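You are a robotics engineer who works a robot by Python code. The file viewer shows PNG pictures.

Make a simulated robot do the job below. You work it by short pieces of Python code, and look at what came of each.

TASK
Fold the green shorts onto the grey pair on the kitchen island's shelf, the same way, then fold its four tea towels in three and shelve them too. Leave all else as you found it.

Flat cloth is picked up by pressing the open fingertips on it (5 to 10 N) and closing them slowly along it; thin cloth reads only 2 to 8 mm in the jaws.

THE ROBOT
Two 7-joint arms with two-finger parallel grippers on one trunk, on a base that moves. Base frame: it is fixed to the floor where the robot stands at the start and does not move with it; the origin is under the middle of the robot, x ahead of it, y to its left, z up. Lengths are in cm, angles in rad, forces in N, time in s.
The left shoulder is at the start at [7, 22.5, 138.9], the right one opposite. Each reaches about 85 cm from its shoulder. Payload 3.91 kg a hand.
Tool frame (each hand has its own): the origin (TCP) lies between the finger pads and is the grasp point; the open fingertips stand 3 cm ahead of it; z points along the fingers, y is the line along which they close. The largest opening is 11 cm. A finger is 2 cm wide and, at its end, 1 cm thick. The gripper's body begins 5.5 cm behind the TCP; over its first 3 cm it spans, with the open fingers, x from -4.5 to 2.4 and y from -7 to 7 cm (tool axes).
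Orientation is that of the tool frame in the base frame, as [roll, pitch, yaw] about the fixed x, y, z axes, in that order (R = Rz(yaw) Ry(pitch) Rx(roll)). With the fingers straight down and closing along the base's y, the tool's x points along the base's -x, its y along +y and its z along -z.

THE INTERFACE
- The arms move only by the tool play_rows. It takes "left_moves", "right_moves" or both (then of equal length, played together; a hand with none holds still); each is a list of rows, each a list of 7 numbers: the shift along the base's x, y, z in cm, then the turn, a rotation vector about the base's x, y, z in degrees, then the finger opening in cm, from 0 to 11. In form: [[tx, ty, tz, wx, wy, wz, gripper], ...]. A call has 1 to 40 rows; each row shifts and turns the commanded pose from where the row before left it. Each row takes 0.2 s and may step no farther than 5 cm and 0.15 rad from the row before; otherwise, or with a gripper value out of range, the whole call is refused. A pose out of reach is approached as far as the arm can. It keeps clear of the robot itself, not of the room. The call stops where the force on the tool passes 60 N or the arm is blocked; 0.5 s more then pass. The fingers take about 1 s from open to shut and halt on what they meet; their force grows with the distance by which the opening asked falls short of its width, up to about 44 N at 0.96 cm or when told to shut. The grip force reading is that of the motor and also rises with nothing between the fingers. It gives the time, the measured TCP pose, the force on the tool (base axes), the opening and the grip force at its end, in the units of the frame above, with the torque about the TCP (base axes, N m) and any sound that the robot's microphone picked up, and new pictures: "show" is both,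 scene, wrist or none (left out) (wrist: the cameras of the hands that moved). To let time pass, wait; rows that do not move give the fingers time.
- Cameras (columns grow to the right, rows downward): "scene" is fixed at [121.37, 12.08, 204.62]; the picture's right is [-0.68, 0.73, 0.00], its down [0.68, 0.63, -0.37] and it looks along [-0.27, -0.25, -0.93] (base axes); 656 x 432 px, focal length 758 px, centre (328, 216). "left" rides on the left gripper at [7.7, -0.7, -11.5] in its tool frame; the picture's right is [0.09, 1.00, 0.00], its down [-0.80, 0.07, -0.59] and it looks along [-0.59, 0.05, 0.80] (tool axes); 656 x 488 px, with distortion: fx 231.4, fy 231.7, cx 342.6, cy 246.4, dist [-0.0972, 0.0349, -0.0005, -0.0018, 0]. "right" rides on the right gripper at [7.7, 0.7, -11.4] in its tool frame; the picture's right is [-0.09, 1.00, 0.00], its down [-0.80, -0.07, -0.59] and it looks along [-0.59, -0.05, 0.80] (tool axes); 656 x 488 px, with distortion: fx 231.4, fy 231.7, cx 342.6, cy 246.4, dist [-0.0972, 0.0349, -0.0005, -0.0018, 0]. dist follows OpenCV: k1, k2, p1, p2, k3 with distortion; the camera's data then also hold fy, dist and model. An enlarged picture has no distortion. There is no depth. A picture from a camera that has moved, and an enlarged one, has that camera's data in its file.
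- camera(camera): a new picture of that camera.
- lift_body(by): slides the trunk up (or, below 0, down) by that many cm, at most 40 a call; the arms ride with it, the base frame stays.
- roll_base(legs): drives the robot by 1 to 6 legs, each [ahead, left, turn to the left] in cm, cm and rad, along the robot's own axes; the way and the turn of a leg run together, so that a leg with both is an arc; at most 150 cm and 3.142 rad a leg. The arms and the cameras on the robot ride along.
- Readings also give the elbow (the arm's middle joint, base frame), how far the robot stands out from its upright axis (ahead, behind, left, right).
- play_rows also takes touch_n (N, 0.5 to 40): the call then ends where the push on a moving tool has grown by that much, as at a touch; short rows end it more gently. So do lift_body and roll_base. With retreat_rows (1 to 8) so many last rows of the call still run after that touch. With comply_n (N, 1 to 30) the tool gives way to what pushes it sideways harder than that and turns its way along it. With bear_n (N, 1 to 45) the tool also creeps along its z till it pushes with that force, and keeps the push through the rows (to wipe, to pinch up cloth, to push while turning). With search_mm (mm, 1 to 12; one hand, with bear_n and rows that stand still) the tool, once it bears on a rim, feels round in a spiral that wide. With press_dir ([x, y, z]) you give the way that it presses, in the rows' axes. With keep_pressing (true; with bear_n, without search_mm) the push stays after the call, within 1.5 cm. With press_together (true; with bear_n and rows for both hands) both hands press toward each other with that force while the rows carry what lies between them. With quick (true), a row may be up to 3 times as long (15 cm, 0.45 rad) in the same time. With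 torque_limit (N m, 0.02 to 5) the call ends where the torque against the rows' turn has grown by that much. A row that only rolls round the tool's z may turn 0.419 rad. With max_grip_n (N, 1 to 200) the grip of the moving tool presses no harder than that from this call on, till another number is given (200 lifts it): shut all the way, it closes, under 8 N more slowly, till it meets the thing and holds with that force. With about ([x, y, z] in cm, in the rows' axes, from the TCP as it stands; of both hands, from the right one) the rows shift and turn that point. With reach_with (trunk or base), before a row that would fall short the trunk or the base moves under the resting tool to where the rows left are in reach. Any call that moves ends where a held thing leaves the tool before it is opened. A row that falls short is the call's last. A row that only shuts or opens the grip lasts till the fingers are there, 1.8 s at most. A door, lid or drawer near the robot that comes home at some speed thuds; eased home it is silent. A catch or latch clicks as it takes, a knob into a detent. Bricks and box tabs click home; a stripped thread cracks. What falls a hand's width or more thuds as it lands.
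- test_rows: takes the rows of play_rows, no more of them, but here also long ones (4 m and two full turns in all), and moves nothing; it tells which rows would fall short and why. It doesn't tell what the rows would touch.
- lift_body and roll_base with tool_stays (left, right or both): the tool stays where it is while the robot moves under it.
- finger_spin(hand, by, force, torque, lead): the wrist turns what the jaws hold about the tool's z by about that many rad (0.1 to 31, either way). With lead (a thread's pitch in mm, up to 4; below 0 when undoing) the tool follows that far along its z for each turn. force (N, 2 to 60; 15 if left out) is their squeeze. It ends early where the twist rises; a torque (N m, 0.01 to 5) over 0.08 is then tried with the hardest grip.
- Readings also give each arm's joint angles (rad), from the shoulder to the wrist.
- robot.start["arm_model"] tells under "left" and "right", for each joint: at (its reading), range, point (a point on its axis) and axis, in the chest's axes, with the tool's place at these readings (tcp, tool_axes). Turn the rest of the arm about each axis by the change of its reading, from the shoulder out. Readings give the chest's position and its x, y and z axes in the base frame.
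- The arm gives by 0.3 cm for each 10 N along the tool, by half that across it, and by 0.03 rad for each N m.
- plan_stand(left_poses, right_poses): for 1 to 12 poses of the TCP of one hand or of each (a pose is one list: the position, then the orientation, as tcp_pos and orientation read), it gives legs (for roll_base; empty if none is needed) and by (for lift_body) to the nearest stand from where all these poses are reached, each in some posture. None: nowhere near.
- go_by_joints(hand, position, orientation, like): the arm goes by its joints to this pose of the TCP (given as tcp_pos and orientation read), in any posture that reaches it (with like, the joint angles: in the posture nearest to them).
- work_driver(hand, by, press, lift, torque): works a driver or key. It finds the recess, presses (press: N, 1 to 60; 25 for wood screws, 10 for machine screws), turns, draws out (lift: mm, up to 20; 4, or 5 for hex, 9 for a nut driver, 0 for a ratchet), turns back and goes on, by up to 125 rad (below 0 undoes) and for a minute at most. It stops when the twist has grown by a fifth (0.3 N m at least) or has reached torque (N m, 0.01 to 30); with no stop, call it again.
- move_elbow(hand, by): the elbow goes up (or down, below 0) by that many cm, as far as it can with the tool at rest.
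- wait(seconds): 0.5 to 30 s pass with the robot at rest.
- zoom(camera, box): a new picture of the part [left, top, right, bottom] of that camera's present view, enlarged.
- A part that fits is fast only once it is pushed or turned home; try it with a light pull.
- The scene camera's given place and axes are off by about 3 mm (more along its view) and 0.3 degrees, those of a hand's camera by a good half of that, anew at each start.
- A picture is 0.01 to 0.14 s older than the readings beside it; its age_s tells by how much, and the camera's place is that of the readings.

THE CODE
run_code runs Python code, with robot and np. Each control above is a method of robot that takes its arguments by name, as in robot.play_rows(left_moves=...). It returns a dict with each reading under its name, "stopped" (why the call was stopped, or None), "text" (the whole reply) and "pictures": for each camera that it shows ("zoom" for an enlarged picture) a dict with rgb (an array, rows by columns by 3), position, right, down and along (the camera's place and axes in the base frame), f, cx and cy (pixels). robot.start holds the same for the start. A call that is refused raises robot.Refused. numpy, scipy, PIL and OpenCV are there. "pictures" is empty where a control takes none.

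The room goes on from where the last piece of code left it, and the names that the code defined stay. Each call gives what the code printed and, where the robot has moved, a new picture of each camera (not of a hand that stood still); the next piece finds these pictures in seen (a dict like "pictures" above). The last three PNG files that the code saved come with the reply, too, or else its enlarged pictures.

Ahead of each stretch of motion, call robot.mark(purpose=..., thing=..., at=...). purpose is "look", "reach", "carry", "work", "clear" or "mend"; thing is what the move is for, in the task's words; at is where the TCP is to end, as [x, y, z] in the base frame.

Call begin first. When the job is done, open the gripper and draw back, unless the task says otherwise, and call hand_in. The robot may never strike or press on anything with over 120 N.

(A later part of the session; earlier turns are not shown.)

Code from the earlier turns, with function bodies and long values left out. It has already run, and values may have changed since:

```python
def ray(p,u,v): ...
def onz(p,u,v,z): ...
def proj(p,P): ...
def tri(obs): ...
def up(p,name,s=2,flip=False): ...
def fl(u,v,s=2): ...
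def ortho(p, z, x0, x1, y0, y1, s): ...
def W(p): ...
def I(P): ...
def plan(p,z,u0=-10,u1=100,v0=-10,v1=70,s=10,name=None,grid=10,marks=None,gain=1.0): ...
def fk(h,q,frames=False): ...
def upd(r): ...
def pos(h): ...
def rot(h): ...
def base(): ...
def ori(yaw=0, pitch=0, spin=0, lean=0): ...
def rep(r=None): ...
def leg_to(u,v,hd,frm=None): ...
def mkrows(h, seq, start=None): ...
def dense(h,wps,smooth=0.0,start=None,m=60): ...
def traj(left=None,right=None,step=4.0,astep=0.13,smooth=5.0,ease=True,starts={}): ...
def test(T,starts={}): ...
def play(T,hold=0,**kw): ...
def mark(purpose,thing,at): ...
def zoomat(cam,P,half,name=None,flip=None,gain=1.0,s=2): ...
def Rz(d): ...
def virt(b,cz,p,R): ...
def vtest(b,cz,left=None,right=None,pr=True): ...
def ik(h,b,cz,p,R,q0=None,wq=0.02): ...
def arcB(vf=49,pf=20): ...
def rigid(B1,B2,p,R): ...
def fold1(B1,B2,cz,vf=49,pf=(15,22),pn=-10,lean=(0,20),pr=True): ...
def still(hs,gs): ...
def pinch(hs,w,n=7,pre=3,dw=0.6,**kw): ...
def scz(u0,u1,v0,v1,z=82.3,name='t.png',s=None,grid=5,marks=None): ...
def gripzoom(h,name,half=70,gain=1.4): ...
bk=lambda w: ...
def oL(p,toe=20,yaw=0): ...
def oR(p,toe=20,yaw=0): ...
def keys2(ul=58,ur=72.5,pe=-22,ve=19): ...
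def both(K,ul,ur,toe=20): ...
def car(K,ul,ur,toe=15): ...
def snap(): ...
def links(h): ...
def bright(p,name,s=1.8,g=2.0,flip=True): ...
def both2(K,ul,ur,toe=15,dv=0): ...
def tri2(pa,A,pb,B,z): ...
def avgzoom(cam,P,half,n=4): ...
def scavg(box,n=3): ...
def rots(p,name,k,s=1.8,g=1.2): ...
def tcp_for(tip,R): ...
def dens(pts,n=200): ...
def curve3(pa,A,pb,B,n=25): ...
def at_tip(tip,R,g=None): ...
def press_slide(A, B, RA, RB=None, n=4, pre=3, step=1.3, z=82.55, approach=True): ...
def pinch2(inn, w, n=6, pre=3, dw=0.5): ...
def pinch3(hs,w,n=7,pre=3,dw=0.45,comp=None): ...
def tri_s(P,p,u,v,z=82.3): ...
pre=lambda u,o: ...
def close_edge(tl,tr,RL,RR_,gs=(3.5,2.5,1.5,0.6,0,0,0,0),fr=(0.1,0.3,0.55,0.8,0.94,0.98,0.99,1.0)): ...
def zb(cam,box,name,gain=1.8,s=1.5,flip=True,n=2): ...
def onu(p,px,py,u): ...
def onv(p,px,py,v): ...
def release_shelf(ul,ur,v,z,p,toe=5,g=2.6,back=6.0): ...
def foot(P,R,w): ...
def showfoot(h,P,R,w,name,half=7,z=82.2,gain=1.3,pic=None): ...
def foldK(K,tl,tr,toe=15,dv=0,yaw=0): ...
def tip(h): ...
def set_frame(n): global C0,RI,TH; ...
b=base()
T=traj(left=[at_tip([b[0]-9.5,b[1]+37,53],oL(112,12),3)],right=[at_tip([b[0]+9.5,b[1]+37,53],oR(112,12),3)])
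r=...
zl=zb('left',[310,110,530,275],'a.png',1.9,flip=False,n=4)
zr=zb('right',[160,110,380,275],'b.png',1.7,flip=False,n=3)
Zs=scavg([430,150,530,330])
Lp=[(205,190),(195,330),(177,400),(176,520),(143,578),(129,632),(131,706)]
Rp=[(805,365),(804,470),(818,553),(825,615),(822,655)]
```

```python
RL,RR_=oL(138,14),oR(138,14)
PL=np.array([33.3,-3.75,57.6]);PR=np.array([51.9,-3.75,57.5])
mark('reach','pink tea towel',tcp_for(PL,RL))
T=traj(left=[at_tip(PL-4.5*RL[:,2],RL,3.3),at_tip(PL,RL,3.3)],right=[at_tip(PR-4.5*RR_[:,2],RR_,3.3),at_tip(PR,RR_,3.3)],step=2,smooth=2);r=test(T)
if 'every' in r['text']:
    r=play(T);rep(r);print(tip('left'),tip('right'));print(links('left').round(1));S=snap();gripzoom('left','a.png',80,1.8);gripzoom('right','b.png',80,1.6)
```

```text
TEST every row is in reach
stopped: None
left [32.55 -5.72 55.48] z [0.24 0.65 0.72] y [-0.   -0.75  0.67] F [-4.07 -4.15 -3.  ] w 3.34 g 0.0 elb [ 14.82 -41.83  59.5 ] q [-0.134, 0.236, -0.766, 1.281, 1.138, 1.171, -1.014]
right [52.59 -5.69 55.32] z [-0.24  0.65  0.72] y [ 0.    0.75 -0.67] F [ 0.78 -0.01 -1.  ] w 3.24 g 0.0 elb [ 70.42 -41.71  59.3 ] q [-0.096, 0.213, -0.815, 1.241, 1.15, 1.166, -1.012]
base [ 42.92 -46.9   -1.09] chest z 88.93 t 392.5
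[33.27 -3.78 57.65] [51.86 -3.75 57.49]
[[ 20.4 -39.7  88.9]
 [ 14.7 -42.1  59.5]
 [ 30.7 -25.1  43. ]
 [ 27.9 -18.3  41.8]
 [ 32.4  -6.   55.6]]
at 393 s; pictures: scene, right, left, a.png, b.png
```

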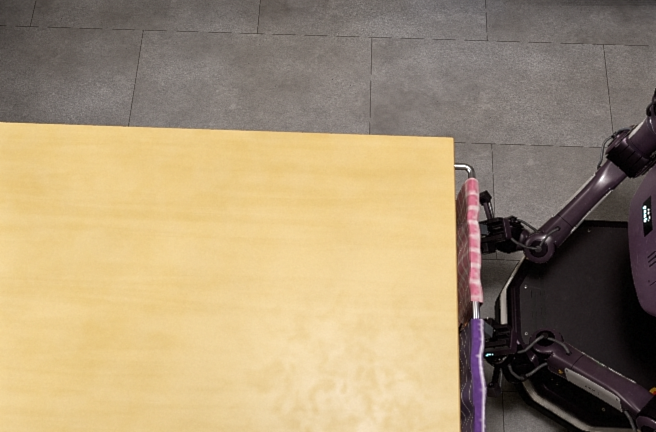

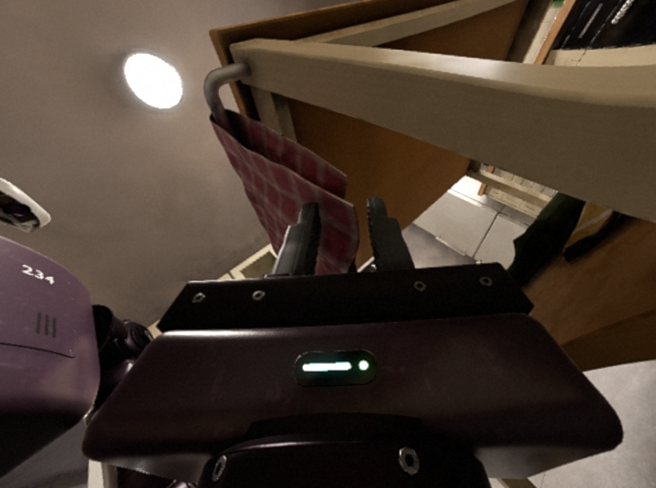

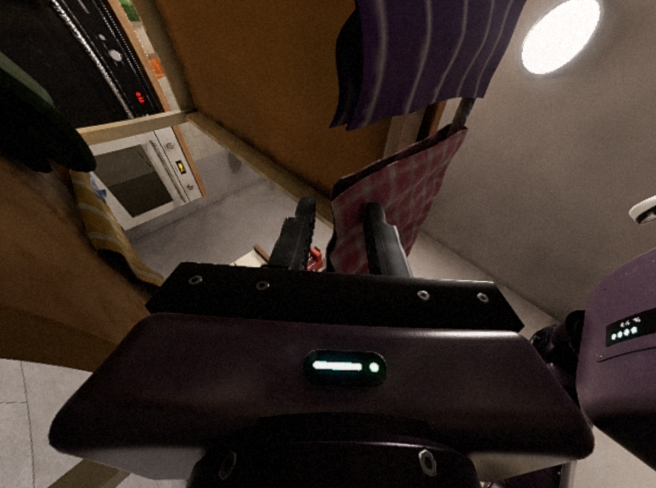

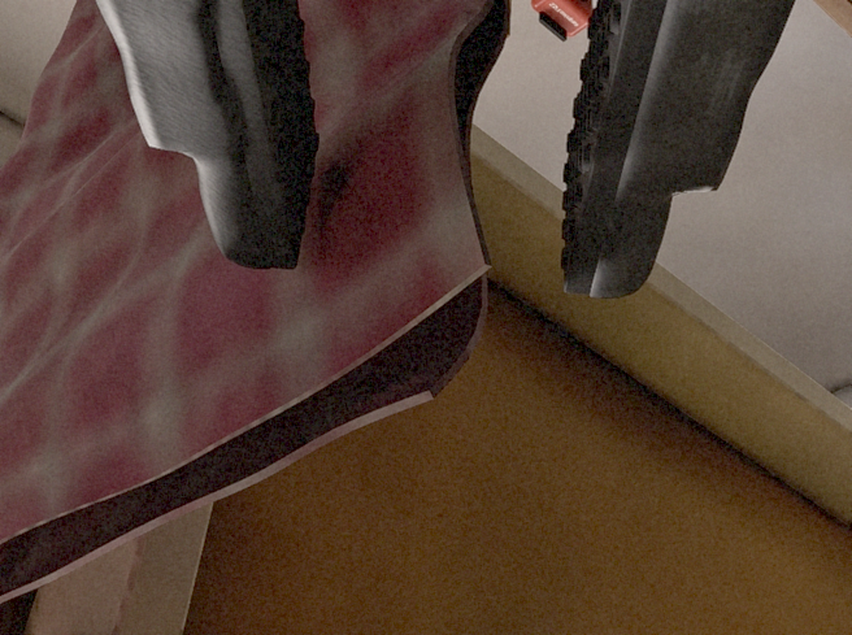

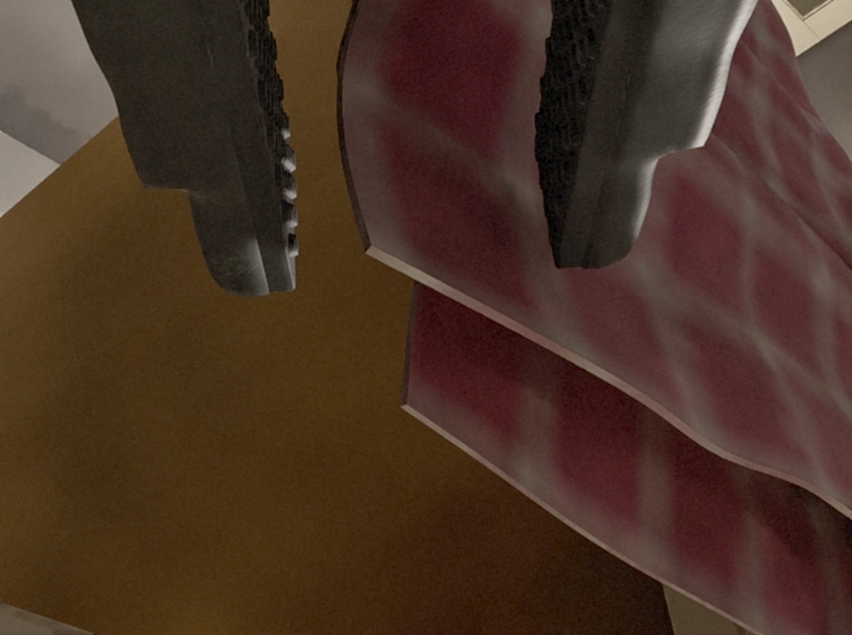

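```python
gl=gripzoom('left','t.png',80,1.8);gr=gripzoom('right','t.png',80,1.6)
def uf(x,y,s=1.3): return 655.5-x/s,487.5-y/s
def intool(h,X): return (np.array(X)-pos(h))@rot(h)
for h,g,z0,pts in(('left',gl,zl,[((489,267),(203,147)),((433,395),(275,100))]),('right',gr,zr,[((368,250),(784,238)),((404,406),(716,184))])):
    for a,c in pts:
        X,e=tri([(g,*uf(*a)),(z0,c[0]/1.5,c[1]/1.5)]);X=I(X);print(h,X.round(2),e,'tool',intool(h,X).round(2))
```

```text
left [31.41 -3.96 56.1 ] [0.0, 0.0] tool [ 1.5  -0.9   1.32]
left [31.05 -2.96 58.07] [0.0, 0.0] tool [ 2.37 -0.33  3.3 ]
right [53.77 -4.13 55.83] [0.01, 0.01] tool [1.48 0.83 1.09]
right [53.98 -2.47 58.12] [0.02, 0.02] tool [2.37 0.53 3.77]
at 393 s; pictures: t.png
```

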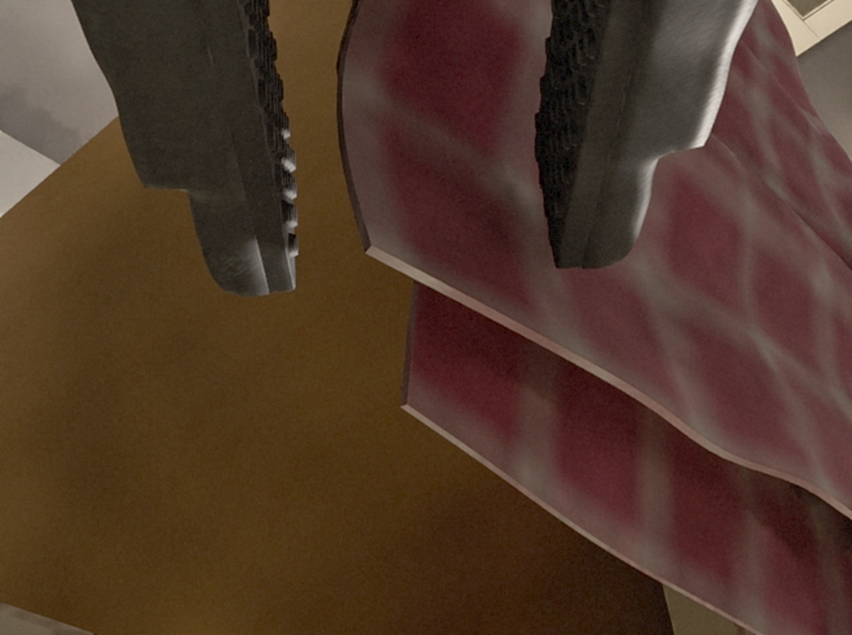

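```python
r=close_edge(tip('left')+[0,-0.2,0.25],tip('right')+[0,-0.2,0.3],RL,RR_,gs=(2.3,1.3,0.5,0,0,0,0),fr=(0.2,0.4,0.6,0.8,0.9,0.95,1.0));rep(r)
mark('work','pink tea towel',[33,-10,125])
T=traj(left=[at_tip([33.2,-7.5,59.5],RL,0)],right=[at_tip([52,-7.5,59.5],RR_,0)],step=2);r=play(T);rep(r)
S=snap();gripzoom('left','a.png',80,1.8);gripzoom('right','b.png',80,1.6)
```

```text
stopped: None
left [32.53 -5.89 55.69] z [0.24 0.65 0.72] y [-0.   -0.74  0.67] F [-3.97 -5.42 -2.6 ] w 0.19 g 43.8 elb [ 14.41 -42.    59.6 ] q [-0.14, 0.25, -0.778, 1.3, 1.14, 1.155, -1.023]
right [52.6  -5.91 55.63] z [-0.25  0.65  0.72] y [-0.    0.74 -0.67] F [ 0.92  0.92 -0.8 ] w 0.19 g 44.1 elb [ 71.07 -41.87  59.4 ] q [-0.099, 0.237, -0.834, 1.269, 1.148, 1.147, -1.019]
base [ 42.92 -46.9   -1.09] chest z 88.93 t 399.4
stopped: None
left [32.54 -9.46 57.38] z [0.24 0.65 0.72] y [-0.   -0.74  0.67] F [-3.71 -4.19 -2.4 ] w 0.19 g 44.3 elb [ 11.88 -44.19  60.5 ] q [-0.215, 0.339, -0.85, 1.452, 1.18, 1.117, -1.077]
right [52.7  -9.48 57.29] z [-0.24  0.65  0.72] y [-0.    0.74 -0.67] F [ 1.76  1.13 -0.8 ] w 0.19 g 44.5 elb [ 73.45 -44.17  60.2 ] q [-0.175, 0.321, -0.902, 1.422, 1.192, 1.105, -1.073]
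base [ 42.92 -46.9   -1.09] chest z 88.93 t 400.4
at 401 s; pictures: scene, right, left, a.png, b.png
```

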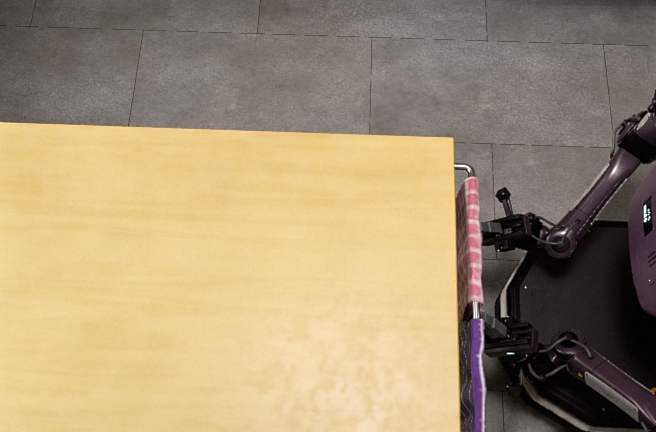

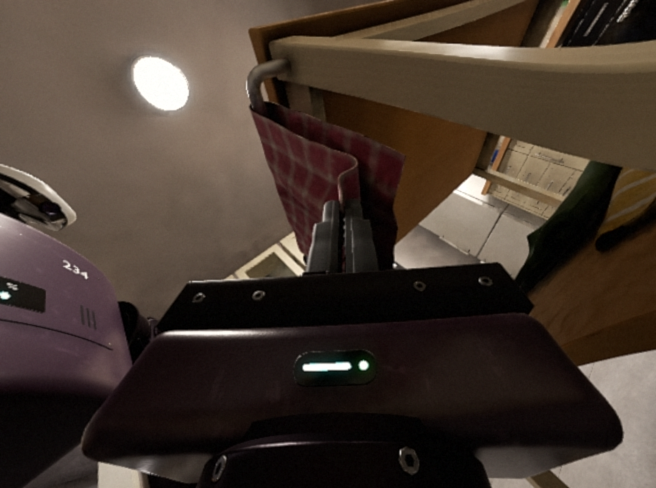

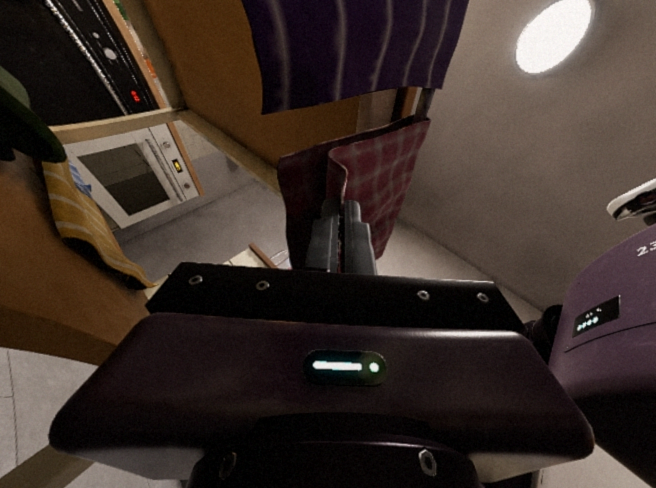

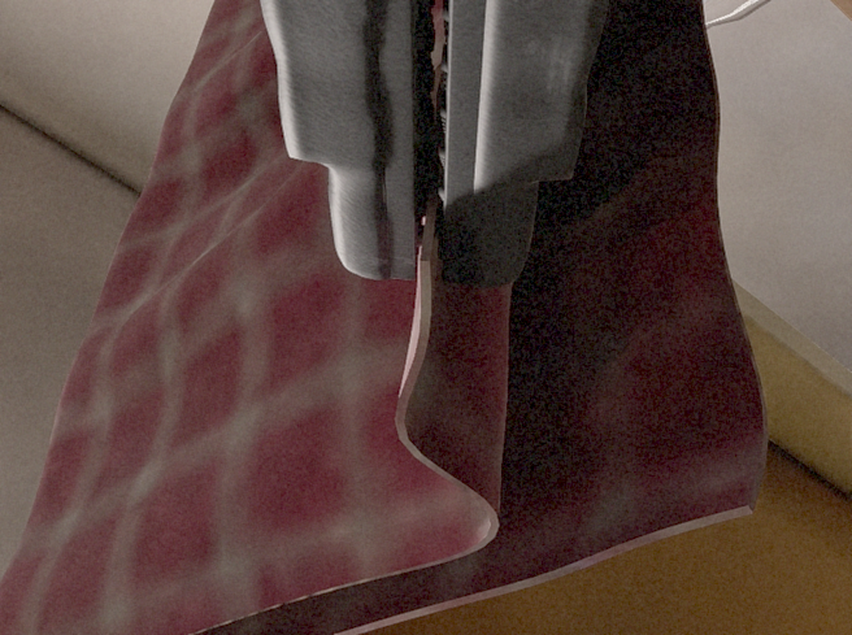

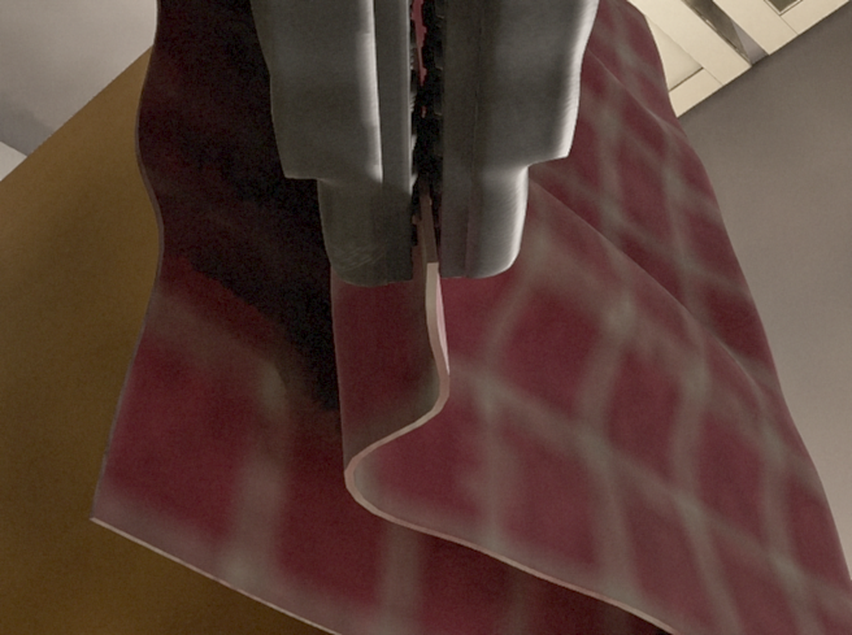

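```python
def seq(K,tl,tr):
    return dict(left=[at_tip([tl,v,z],oL(p,t),0) for v,z,p,t in K],right=[at_tip([tr,v,z],oR(p,t),0) for v,z,p,t in K])
Kall=[(0,122,80,14),(15,125,60,14),(30,124,45,14),(29,118,40,14),(14,104,25,14),(-3,101,15,14),(1.5,93,-15,14),(7,83.5,-36,14),(22.5,83,0,2),(19,83,0,2),(11,89,26,4),(3,83.5,47,6),(-4.5,85.5,60,6),(-5,82,97,5),(-0.5,82.4,97,5),(-1,90,90,5)]
for bv,cz in((-38.5,121),(-37,121),(-38.5,124)):
    vtest((43,bv,-1),cz,**seq(Kall,32,53.5))
```

```text
(43, -38.5, -1) 121 left hand would fall short: row 1, 2, 3, 4, 5, 6, 7, 8, 9, 10, 11, 12 (row 1: the arm would meet the robot's body; short by 17.2 cm and 0.524 rad; another posture of the arm reaches the last pose; with reach_with the robot looks for a place from which the rows are in reach)
right hand would fall short: row 1, 2, 3, 4, 5, 6, 7, 8, 9, 10, 11, 12, 13 (row 1: the arm would meet the robot's body; short by 17.2 cm and 0.524 rad; another posture of the arm reaches the last pose; with reach_with the robot looks for a place from which the rows are in reach)
(43, -37, -1) 121 left hand would fall short: row 1, 2, 3, 4, 5, 6, 7, 8, 9, 10, 11, 12, 13 (row 1: the arm would meet the robot's body; short by 17.2 cm and 0.524 rad; another posture of the arm reaches the last pose; with reach_with the robot looks for a place from which the rows are in reach)
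right hand would fall short: row 1, 2, 3, 4, 5, 6, 7, 8, 9, 10, 11, 12 (row 1: the arm would meet the robot's body; short by 17.4 cm and 0.524 rad; another posture of the arm reaches the last pose; with reach_with the robot looks for a place from which the rows are in reach)
(43, -38.5, -1) 124 left hand would fall short: row 1, 2, 3, 4, 5, 6, 7, 8, 9, 10, 11, 12 (row 1: the arm would meet the robot's body; short by 14.7 cm and 0.489 rad; another posture of the arm reaches the last pose; with reach_with the robot looks for a place from which the rows are in reach)
right hand would fall short: row 1, 2, 3, 4, 5, 6, 7, 8, 9, 10, 11, 12 (row 1: the arm would meet the robot's body; short by 14.7 cm and 0.489 rad; another posture of the arm reaches the last pose; with reach_with the robot looks for a place from which the rows are in reach)
at 401 s; pictures: scene
```

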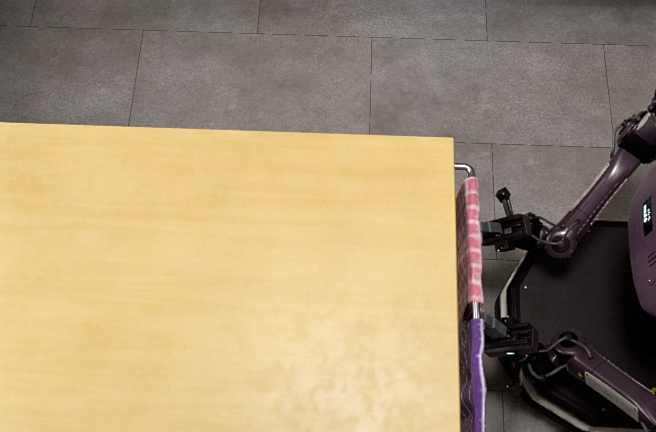

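```python
K1=[(-9,100,110,14),(-2,108,95,14),(8,118,75,14),(18,124.5,55,14)]
vtest((43,-46.9,-1),121,**seq(K1,32,53.5))
K2=[(-1,100,110,14),(12,112,80,14),(26.5,124.5,55,14),(31,123,50,14),(29,117,42,14),(14,104,25,14),(-3,101,15,14),(1.5,93,-15,14),(7,83.5,-36,14),(22.5,83,0,2),(19,83,0,2),(11,89,26,4),(3,83.5,47,6),(-4.5,85.5,60,6),(-5,82,97,5),(-0.5,82.4,97,5),(-1,90,90,5)]
for bv,cz in((-38.5,121),(-37,121),(-38.5,124)):
    vtest((43,bv,-1),cz,**seq(K2,32,53.5))
```

```text
(43, -46.9, -1) 121 left hand would fall short: row 2, 3, 4 (row 2: the arm would meet the robot's body; short by 5.3 cm and 0.122 rad; another posture of the arm reaches the last pose; with reach_with the robot looks for a place from which the rows are in reach)
right hand would fall short: row 2, 3, 4 (row 2: the arm would meet the robot's body; short by 5.3 cm and 0.122 rad; another posture of the arm reaches the last pose; with reach_with the robot looks for a place from which the rows are in reach)
(43, -38.5, -1) 121 left hand would fall short: row 2, 3, 4, 5, 6, 7, 8, 9, 10, 11, 12, 13, 14 (row 2: the arm would meet the robot's body; short by 12.8 cm and 0.367 rad; another posture of the arm reaches the last pose; with reach_with the robot looks for a place from which the rows are in reach)
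right hand would fall short: row 2, 3, 4, 5, 6, 7, 8, 9, 10, 11, 12, 13, 14 (row 2: the arm would meet the robot's body; short by 12.8 cm and 0.367 rad; another posture of the arm reaches the last pose; with reach_with the robot looks for a place from which the rows are in reach)
(43, -37, -1) 121 left hand would fall short: row 2, 3, 4, 5, 6, 7, 8, 9, 10, 11, 12, 13, 14 (row 2: the arm would meet the robot's body; short by 13.3 cm and 0.367 rad; another posture of the arm reaches the last pose; with reach_with the robot looks for a place from which the rows are in reach)
right hand would fall short: row 2, 3, 4, 5, 6, 7, 8, 9, 10, 11, 12, 13, 14 (row 2: the arm would meet the robot's body; short by 13.4 cm and 0.384 rad; another posture of the arm reaches the last pose; with reach_with the robot looks for a place from which the rows are in reach)
(43, -38.5, -1) 124 left hand would fall short: row 13 (row 13: joint 3 at its end (1 is at the shoulder); short by 0.5 cm and 0.017 rad; another posture of the arm reaches the last pose; with reach_with the robot looks for a place from which the rows are in reach)
right hand would fall short: row 2, 15, 16, 17 (row 2: the arm would meet the robot's body; short by 9.6 cm and 0.262 rad; another posture of the arm reaches the last pose; with reach_with the robot looks for a place from which the rows are in reach)
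at 401 s; pictures: scene
```

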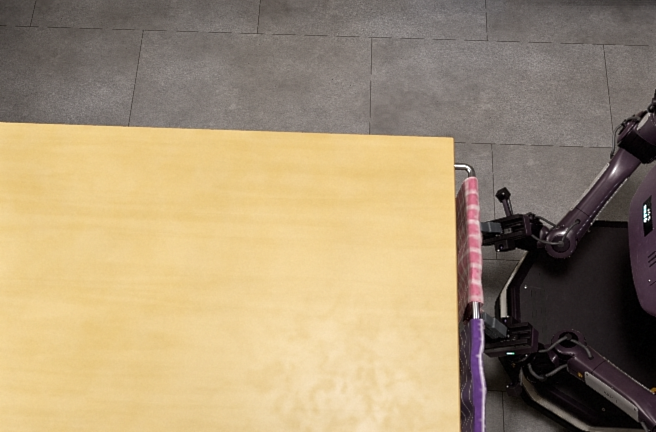

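```python
for bv,cz in((-38.5,124),(-38.5,121),(-37,124),(-36,129)):
    d=bv+46.9;e=cz-89
    K2=[(-8.5+d,62+e,100,12),(-7.5+d,63+e,65,12),(14,109,42,14),(26,124,30,14),(30,123,30,14),(28,117,26,14),(14,104,18,14),(-3,101,5,14),(1.5,93,-15,14),(7,83.5,-36,14),(22.5,83,0,2),(19,83,0,2),(11,89,26,4),(3,83.5,47,6),(-4.5,85.5,57,6),(-6,82.5,82,5),(-5,82,97,5),(-0.5,82.4,97,5),(-1,90,90,5)]
    vtest((43,bv,-1),cz,**seq(K2,32,53.5))
```

```text
(43, -38.5, -1) 124 left hand would fall short: row 2, 3, 4, 5, 6, 7, 8, 9, 10, 11, 12, 13, 14 (row 2: the arm would meet the robot's body; short by 1.2 cm and 0.244 rad; another posture of the arm reaches the last pose; with reach_with the robot looks for a place from which the rows are in reach)
right hand would fall short: row 2, 3, 4, 5, 6, 7, 8, 9, 10, 11, 12, 13, 14 (row 2: the arm would meet the robot's body; short by 1.2 cm and 0.244 rad; another posture of the arm reaches the last pose; with reach_with the robot looks for a place from which the rows are in reach)
(43, -38.5, -1) 121 left hand would fall short: row 2, 3, 4, 5, 6, 7, 8, 9, 10, 11, 12, 13, 14 (row 2: the arm would meet the robot's body; short by 1.2 cm and 0.244 rad; another posture of the arm reaches the last pose; with reach_with the robot looks for a place from which the rows are in reach)
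right hand would fall short: row 2, 3, 4, 5, 6, 7, 8, 9, 10, 11, 12, 13, 14 (row 2: the arm would meet the robot's body; short by 1.2 cm and 0.244 rad; another posture of the arm reaches the last pose; with reach_with the robot looks for a place from which the rows are in reach)
(43, -37, -1) 124 left hand would fall short: row 2, 3, 4, 5, 6, 7, 8, 9, 10, 11, 12, 13, 14 (row 2: the arm would meet the robot's body; short by 1.2 cm and 0.244 rad; another posture of the arm reaches the last pose; with reach_with the robot looks for a place from which the rows are in reach)
right hand would fall short: row 2, 3, 4, 5, 6, 7, 8, 9, 10, 11, 12, 13, 14 (row 2: the arm would meet the robot's body; short by 1.2 cm and 0.244 rad; another posture of the arm reaches the last pose; with reach_with the robot looks for a place from which the rows are in reach)
(43, -36, -1) 129 left hand would fall short: row 2, 3, 4, 5, 6, 7, 8, 9, 10, 11, 12, 13 (row 2: the arm would meet the robot's body; short by 1.2 cm and 0.244 rad; another posture of the arm reaches the last pose; with reach_with the robot looks for a place from which the rows are in reach)
right hand would fall short: row 2, 3, 4, 5, 6, 7, 8, 9, 10, 11, 12, 13 (row 2: the arm would meet the robot's body; short by 1.2 cm and 0.244 rad; another posture of the arm reaches the last pose; with reach_with the robot looks for a place from which the rows are in reach)
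at 401 s; pictures: scene
```

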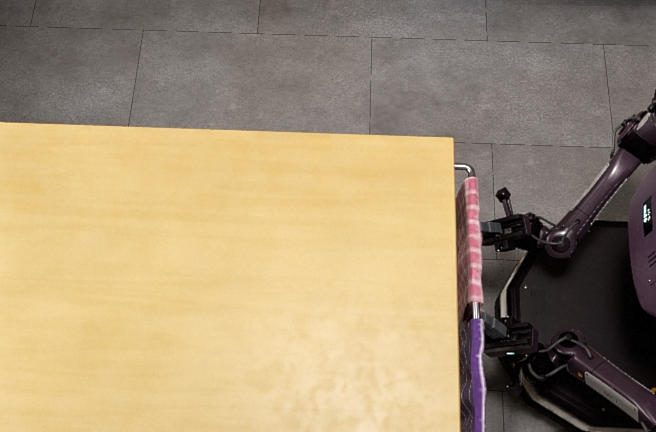

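```python
for bv,cz in((-38.5,124),(-38.5,121),(-37,124),(-36,129)):
    d=bv+46.9;e=cz-89
    K2=[(-8.5+d,60+e,105,12),(4+d,62+e,72,12),(19,109,42,14),(26,124,30,14),(30,123,30,14),(28,117,26,14),(14,104,18,14),(-3,101,5,14),(1.5,93,-15,14),(7,83.5,-36,14),(22.5,83,0,2),(19,83,0,2),(11,89,26,4),(3,83.5,47,6),(-4.5,85.5,57,6),(-6,82.5,82,5),(-5,82,97,5),(-0.5,82.4,97,5),(-1,90,90,5)]
    vtest((43,bv,-1),cz,**seq(K2,32,53.5))
```

```text
(43, -38.5, -1) 124 left hand would fall short: row 14 (row 14: joint 3 at its end (1 is at the shoulder); short by 0.5 cm and 0.017 rad; another posture of the arm reaches the last pose; with reach_with the robot looks for a place from which the rows are in reach)
right hand would fall short: row 4, 7, 8, 9, 10, 11 (row 4: joint 6 at its end (1 is at the shoulder); short by 5.3 cm and 0.07 rad; another posture of the arm reaches the last pose; with reach_with the robot looks for a place from which the rows are in reach)
(43, -38.5, -1) 121 left hand would fall short: row 4, 5, 6, 7, 8, 9, 10, 11 (row 4: joint 6 at its end (1 is at the shoulder); short by 9.6 cm and 0.122 rad; another posture of the arm reaches the last pose; with reach_with the robot looks for a place from which the rows are in reach)
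right hand would fall short: row 4, 7, 8, 9, 10, 11 (row 4: joint 6 at its end (1 is at the shoulder); short by 8.6 cm and 0.105 rad; another posture of the arm reaches the last pose; with reach_with the robot looks for a place from which the rows are in reach)
(43, -37, -1) 124 left hand would fall short: row 4, 5, 6, 7, 8, 9, 10, 11 (row 4: joint 6 at its end (1 is at the shoulder); short by 8.2 cm and 0.105 rad; another posture of the arm reaches the last pose; with reach_with the robot looks for a place from which the rows are in reach)
right hand would fall short: row 4, 7, 8, 9, 10, 11 (row 4: joint 6 at its end (1 is at the shoulder); short by 7.3 cm and 0.087 rad; another posture of the arm reaches the last pose; with reach_with the robot looks for a place from which the rows are in reach)
(43, -36, -1) 129 right hand would fall short: row 4, 7, 8, 9, 10, 11 (row 4: joint 6 at its end (1 is at the shoulder); short by 3.3 cm and 0.035 rad; another posture of the arm reaches the last pose; with reach_with the robot looks for a place from which the rows are in reach)
at 401 s; pictures: scene
```

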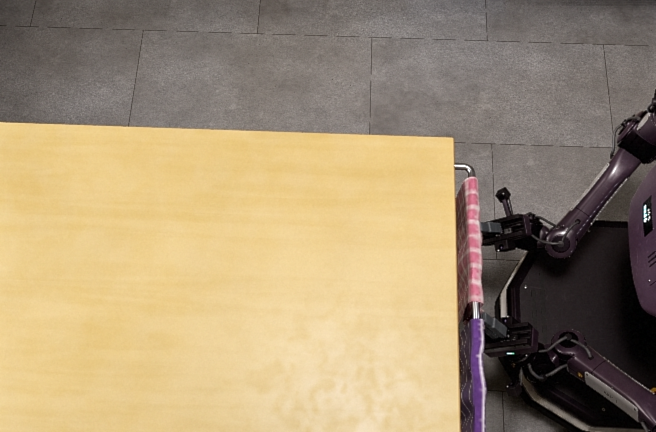

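```python
for bv,cz in((-38.5,124),(-36,129)):
  for mid in ([(12,cz-27,35,16),(17,cz-17,22,16)],[(11,cz-27,40,22),(16,cz-20,15,22)],[(14,cz-24,35,10),(19,cz-14,18,14)]):
    d=bv+46.9;e=cz-89
    K2=[(-8.5+d,60+e,105,12),(1+d,61+e,68,14)]+mid+[(26,124,26,14),(30,123,28,14),(28,117,24,14),(14,104,14,14),(-3,101,3,14),(1.5,93,-15,14),(7,83.5,-36,14),(22.5,83,0,2),(19,83,0,2),(11,89,26,4),(3,83.5,47,6),(-4.5,85.5,57,6),(-6,82.5,82,5),(-5,82,97,5),(-0.5,82.4,97,5),(-1,90,90,5)]
    print(mid);vtest((43,bv,-1),cz,**seq(K2,32,53.5))
```

```text
[(12, 97, 35, 16), (17, 107, 22, 16)]
(43, -38.5, -1) 124 left hand would fall short: row 15 (row 15: joint 3 at its end (1 is at the shoulder); short by 0.5 cm and 0.017 rad; another posture of the arm reaches the last pose; with reach_with the robot looks for a place from which the rows are in reach)
right hand would fall short: row 17, 18, 19, 20 (row 17: joint 3, 6 at its end (1 is at the shoulder); short by 2.3 cm and 0.209 rad; another posture of the arm reaches the last pose; with reach_with the robot looks for a place from which the rows are in reach)
[(11, 97, 40, 22), (16, 104, 15, 22)]
(43, -38.5, -1) 124 left hand would fall short: row 15 (row 15: joint 3 at its end (1 is at the shoulder); short by 0.5 cm and 0.017 rad; another posture of the arm reaches the last pose; with reach_with the robot looks for a place from which the rows are in reach)
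right hand would fall short: row 17, 18, 19, 20 (row 17: joint 3, 6 at its end (1 is at the shoulder); short by 2.3 cm and 0.209 rad; another posture of the arm reaches the last pose; with reach_with the robot looks for a place from which the rows are in reach)
[(14, 100, 35, 10), (19, 110, 18, 14)]
(43, -38.5, -1) 124 left hand would fall short: row 4, 5, 6, 7, 8, 9, 10, 11, 12 (row 4: joint 6 at its end (1 is at the shoulder); short by 4.9 cm and 0.122 rad; another posture of the arm reaches the last pose; with reach_with the robot looks for a place from which the rows are in reach)
right hand would fall short: row 4, 5, 6, 7, 8, 9, 10, 11, 12 (row 4: joint 6 at its end (1 is at the shoulder); short by 4.7 cm and 0.122 rad; another posture of the arm reaches the last pose; with reach_with the robot looks for a place from which the rows are in reach)
[(12, 102, 35, 16), (17, 112, 22, 16)]
(43, -36, -1) 129 right hand would fall short: row 15 (row 15: joint 3 at its end (1 is at the shoulder); short by 0.7 cm and 0.017 rad; another posture of the arm reaches the last pose; with reach_with the robot looks for a place from which the rows are in reach)
[(11, 102, 40, 22), (16, 109, 15, 22)]
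(43, -36, -1) 129 right hand would fall short: row 15 (row 15: joint 3 at its end (1 is at the shoulder); short by 0.7 cm and 0.017 rad; another posture of the arm reaches the last pose; with reach_with the robot looks for a place from which the rows are in reach)
[(14, 105, 35, 10), (19, 115, 18, 14)]
(43, -36, -1) 129 left hand would fall short: row 4, 5, 6, 7, 8, 9, 10, 11, 12 (row 4: joint 6 at its end (1 is at the shoulder); short by 5.8 cm and 0.157 rad; another posture of the arm reaches the last pose; with reach_with the robot looks for a place from which the rows are in reach)
right hand would fall short: row 4, 5, 6, 7, 8, 9, 10, 11, 12 (row 4: joint 6 at its end (1 is at the shoulder); short by 5.6 cm and 0.14 rad; another posture of the arm reaches the last pose; with reach_with the robot looks for a place from which the rows are in reach)
at 401 s; pictures: scene
```

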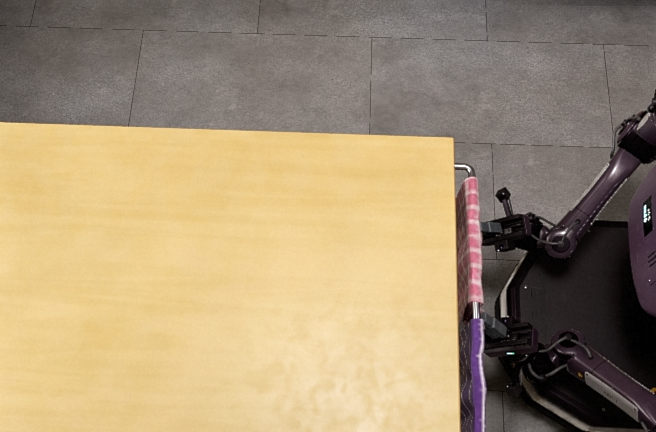

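```python
T=traj(**seq([(-9.5,60.5,105,12)],33.2,52.6));r=test(T)
if 'every' in r['text']:
    r=play(T);print(r['stopped'])
    r=upd(robot.lift_body(by=40));rep(r)
    S=snap()
```

```text
TEST every row is in reach
None
stopped: None
left [ 32.59 -12.34  99.64] z [0.21 0.94 0.25] y [ 0.   -0.26  0.97] F [-4.29 -4.1  -2.6 ] w 0.19 g 44.1 elb [  2.78 -47.46 106.  ] q [-0.389, 0.686, -1.044, 2.059, 1.054, 0.435, -1.393]
right [ 53.28 -12.32  99.73] z [-0.21  0.94  0.26] y [ 0.01  0.27 -0.96] F [ 0.77 -0.79 -1.1 ] w 0.19 g 43.9 elb [ 83.22 -47.51 105.7 ] q [-0.333, 0.691, -1.093, 2.047, 1.056, 0.421, -1.393]
base [ 42.92 -46.9   -1.09] chest z 128.89 t 408.0
at 408 s; pictures: scene, right, left
```

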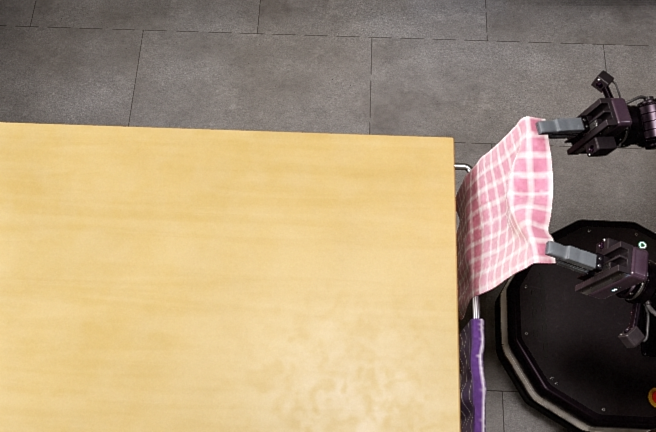

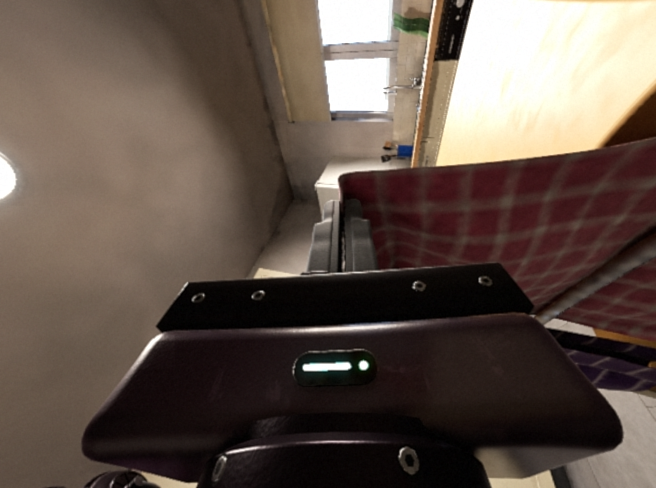

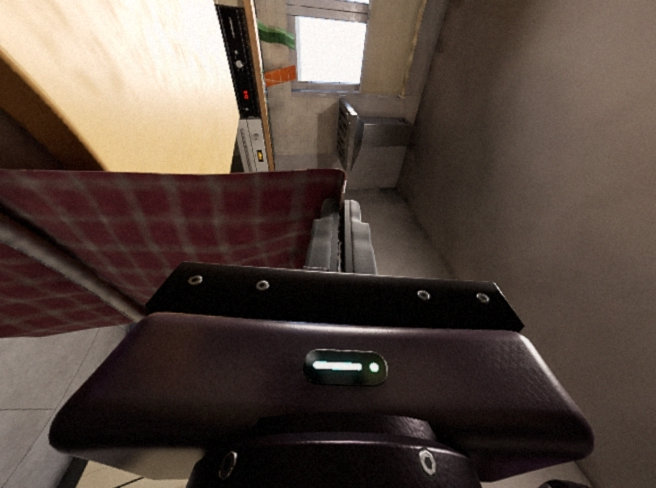

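```python
r=upd(robot.roll_base(legs=[leg_to(42.7,-36,0)]));print(r['stopped'],base(),tip('left'),tip('right'))
K=[(10,101.5,70,14,10.0),(12,103,37,16,10.2),(17,113,22,16,10.4),(24,123,25,14,10.6),(28,125,27,14,10.6)]
c=42.6
T=traj(left=[at_tip([c-s,v,z],oL(p,t),0) for v,z,p,t,s in K],right=[at_tip([c+s,v,z],oR(p,t),0) for v,z,p,t,s in K],step=3,smooth=3);r=test(T);print(len(T['left']))
if 'every' in r['text']:
    r=play(T);rep(r);S=snap()
```

```text
None [ 42.26 -35.52   0.11] [ 32.18   1.48 100.39] [ 51.65   1.86 100.51]
TEST every row is in reach
20
stopped: None
left [ 31.37  26.65 127.82] z [ 0.25  0.44 -0.86] y [0.   0.89 0.45] F [ 4.34 -2.92 -0.7 ] w 0.18 g 43.9 elb [  6.26  -7.04 144.2 ] q [2.199, 0.541, -1.815, 1.419, -1.223, 0.314, 0.92]
right [ 53.79  26.65 127.85] z [-0.24  0.44 -0.86] y [ 0.   -0.89 -0.45] F [-5.78 -1.38 -2.4 ] w 0.19 g 44.4 elb [ 78.88  -6.86 144.3 ] q [2.206, 0.541, -1.82, 1.422, -1.229, 0.311, 0.923]
base [ 42.25 -35.51   0.11] chest z 128.85 t 415.2
at 416 s; pictures: scene, right, left
```

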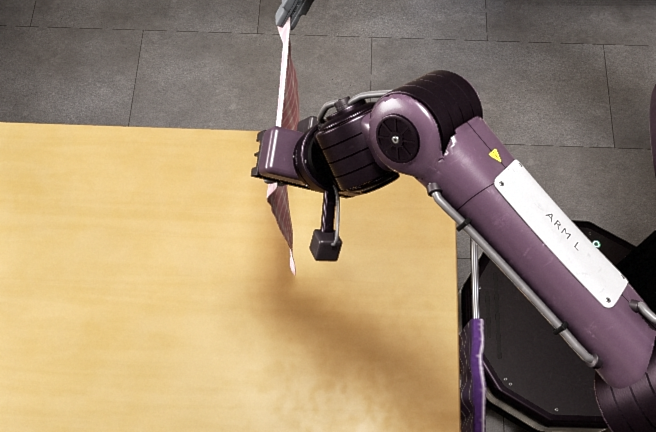

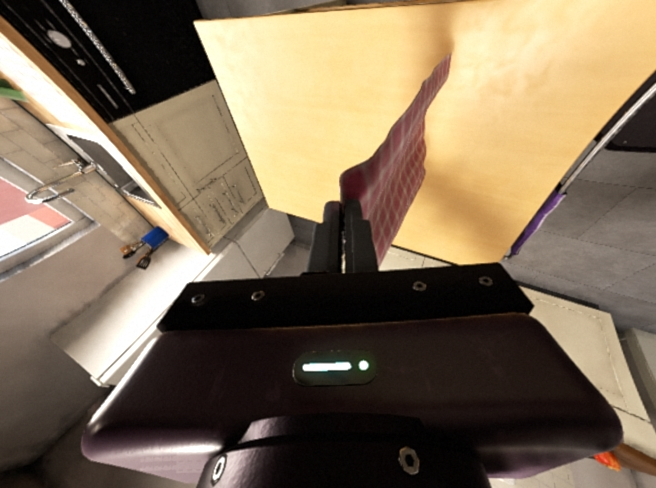

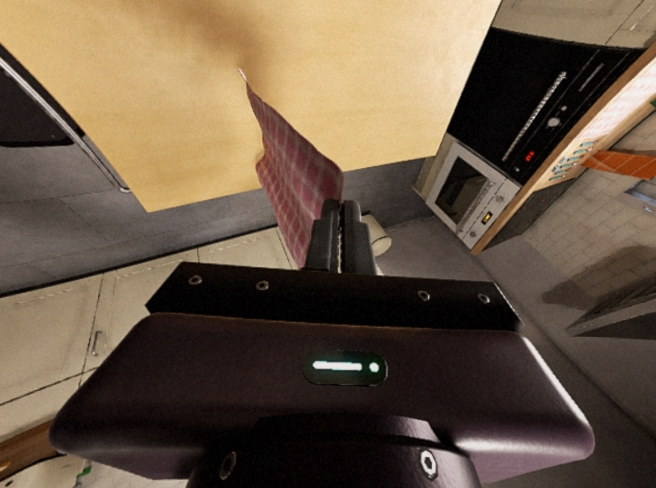

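```python
S=snap()
zl=zb('left',[200,40,360,220],'a.png',1.4,flip=False,n=1);zr=zb('right',[330,30,490,210],'b.png',1.2,flip=False,n=1);Zs=scavg([220,170,380,290],1);up(Zs,'c.png',1.5)
X,e=tri([(S['scene'],294,274),(S['left'],241,69)]);print(I(X),e,tip('left'),tip('right'))
print(onu(S['right'],451,53,54.5))
```

```text
[31.84 27.09 89.04] [0.03, 0.03] [ 32.12  27.97 125.23] [ 53.06  27.97 125.26]
[54.5  27.3  81.31]
at 418 s; pictures: a.png, b.png, c.png
```

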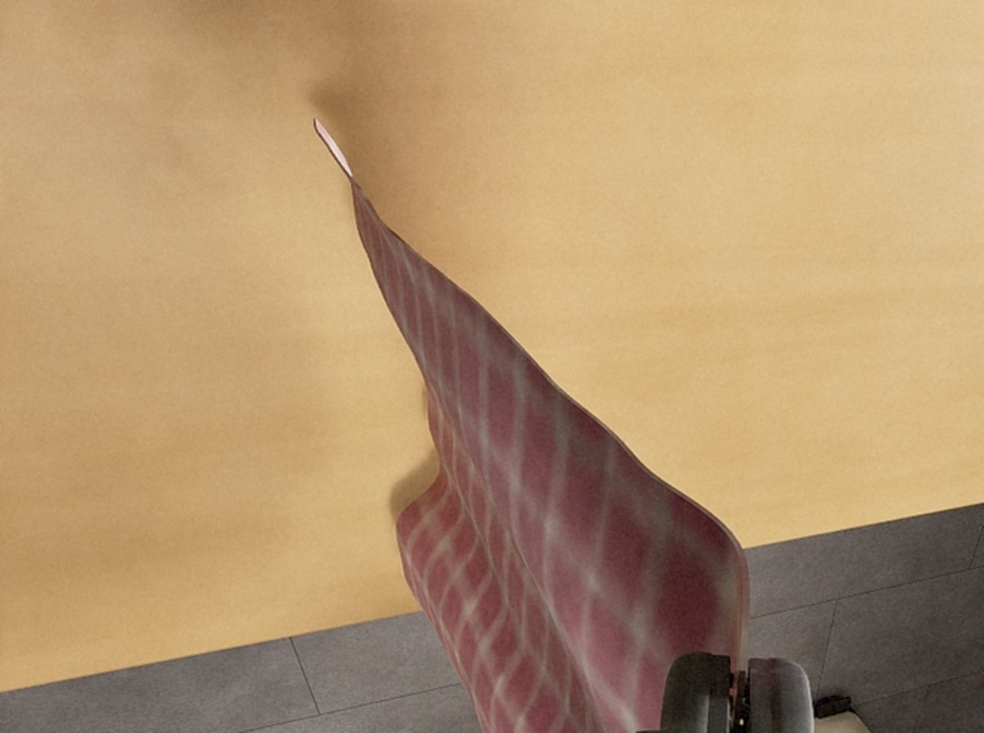

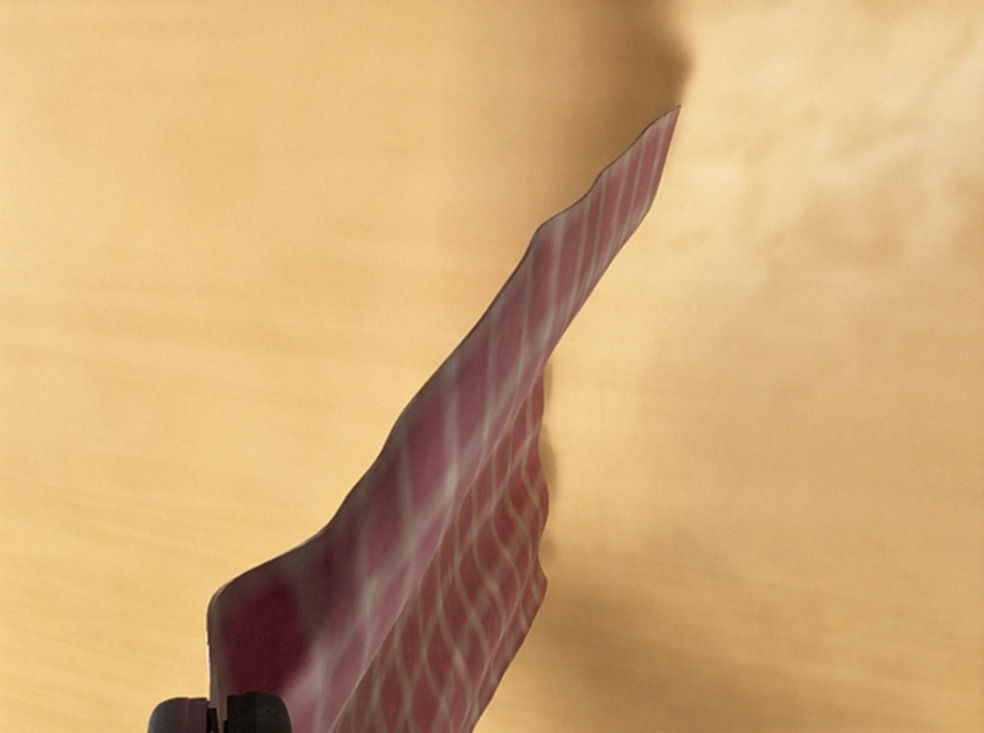

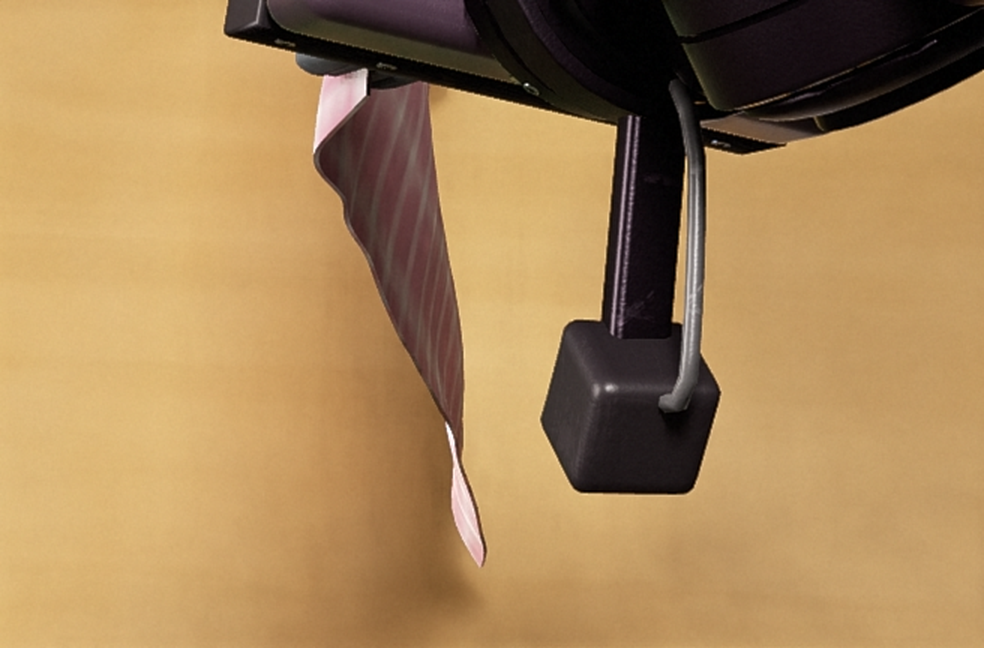

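```python
K=[(27.6,124.6,26,14),(25.5,121.5,25,14),(20.5,115,20,14),(10,106.5,12,14),(0.5,102.5,3,14)]
tl_,tr_=32.35,52.85
T=traj(**seq(K,tl_,tr_),step=2.8,smooth=3);r=test(T)
if 'every' in r['text']:
    r=play(T);rep(r);S=snap();scz(24,62,-8,34,grid=2)
```

```text
TEST every row is in reach
stopped: None
left [ 31.57   0.28 105.21] z [ 0.24  0.06 -0.97] y [-0.    1.    0.06] F [ 0.26 -1.54 -0.5 ] w 0.18 g 44.1 elb [ -1.99  -9.46 135.  ] q [1.902, 0.888, -1.848, 2.325, -1.169, 0.11, 1.442]
right [ 53.68   0.19 105.21] z [-0.24  0.05 -0.97] y [-0.   -1.   -0.05] F [-1.89  0.56 -1.2 ] w 0.19 g 44.2 elb [ 87.38  -9.38 135.  ] q [1.904, 0.901, -1.854, 2.33, -1.166, 0.115, 1.442]
base [ 42.25 -35.51   0.11] chest z 128.91 t 421.7
at 422 s; pictures: scene, right, left, t.png
```

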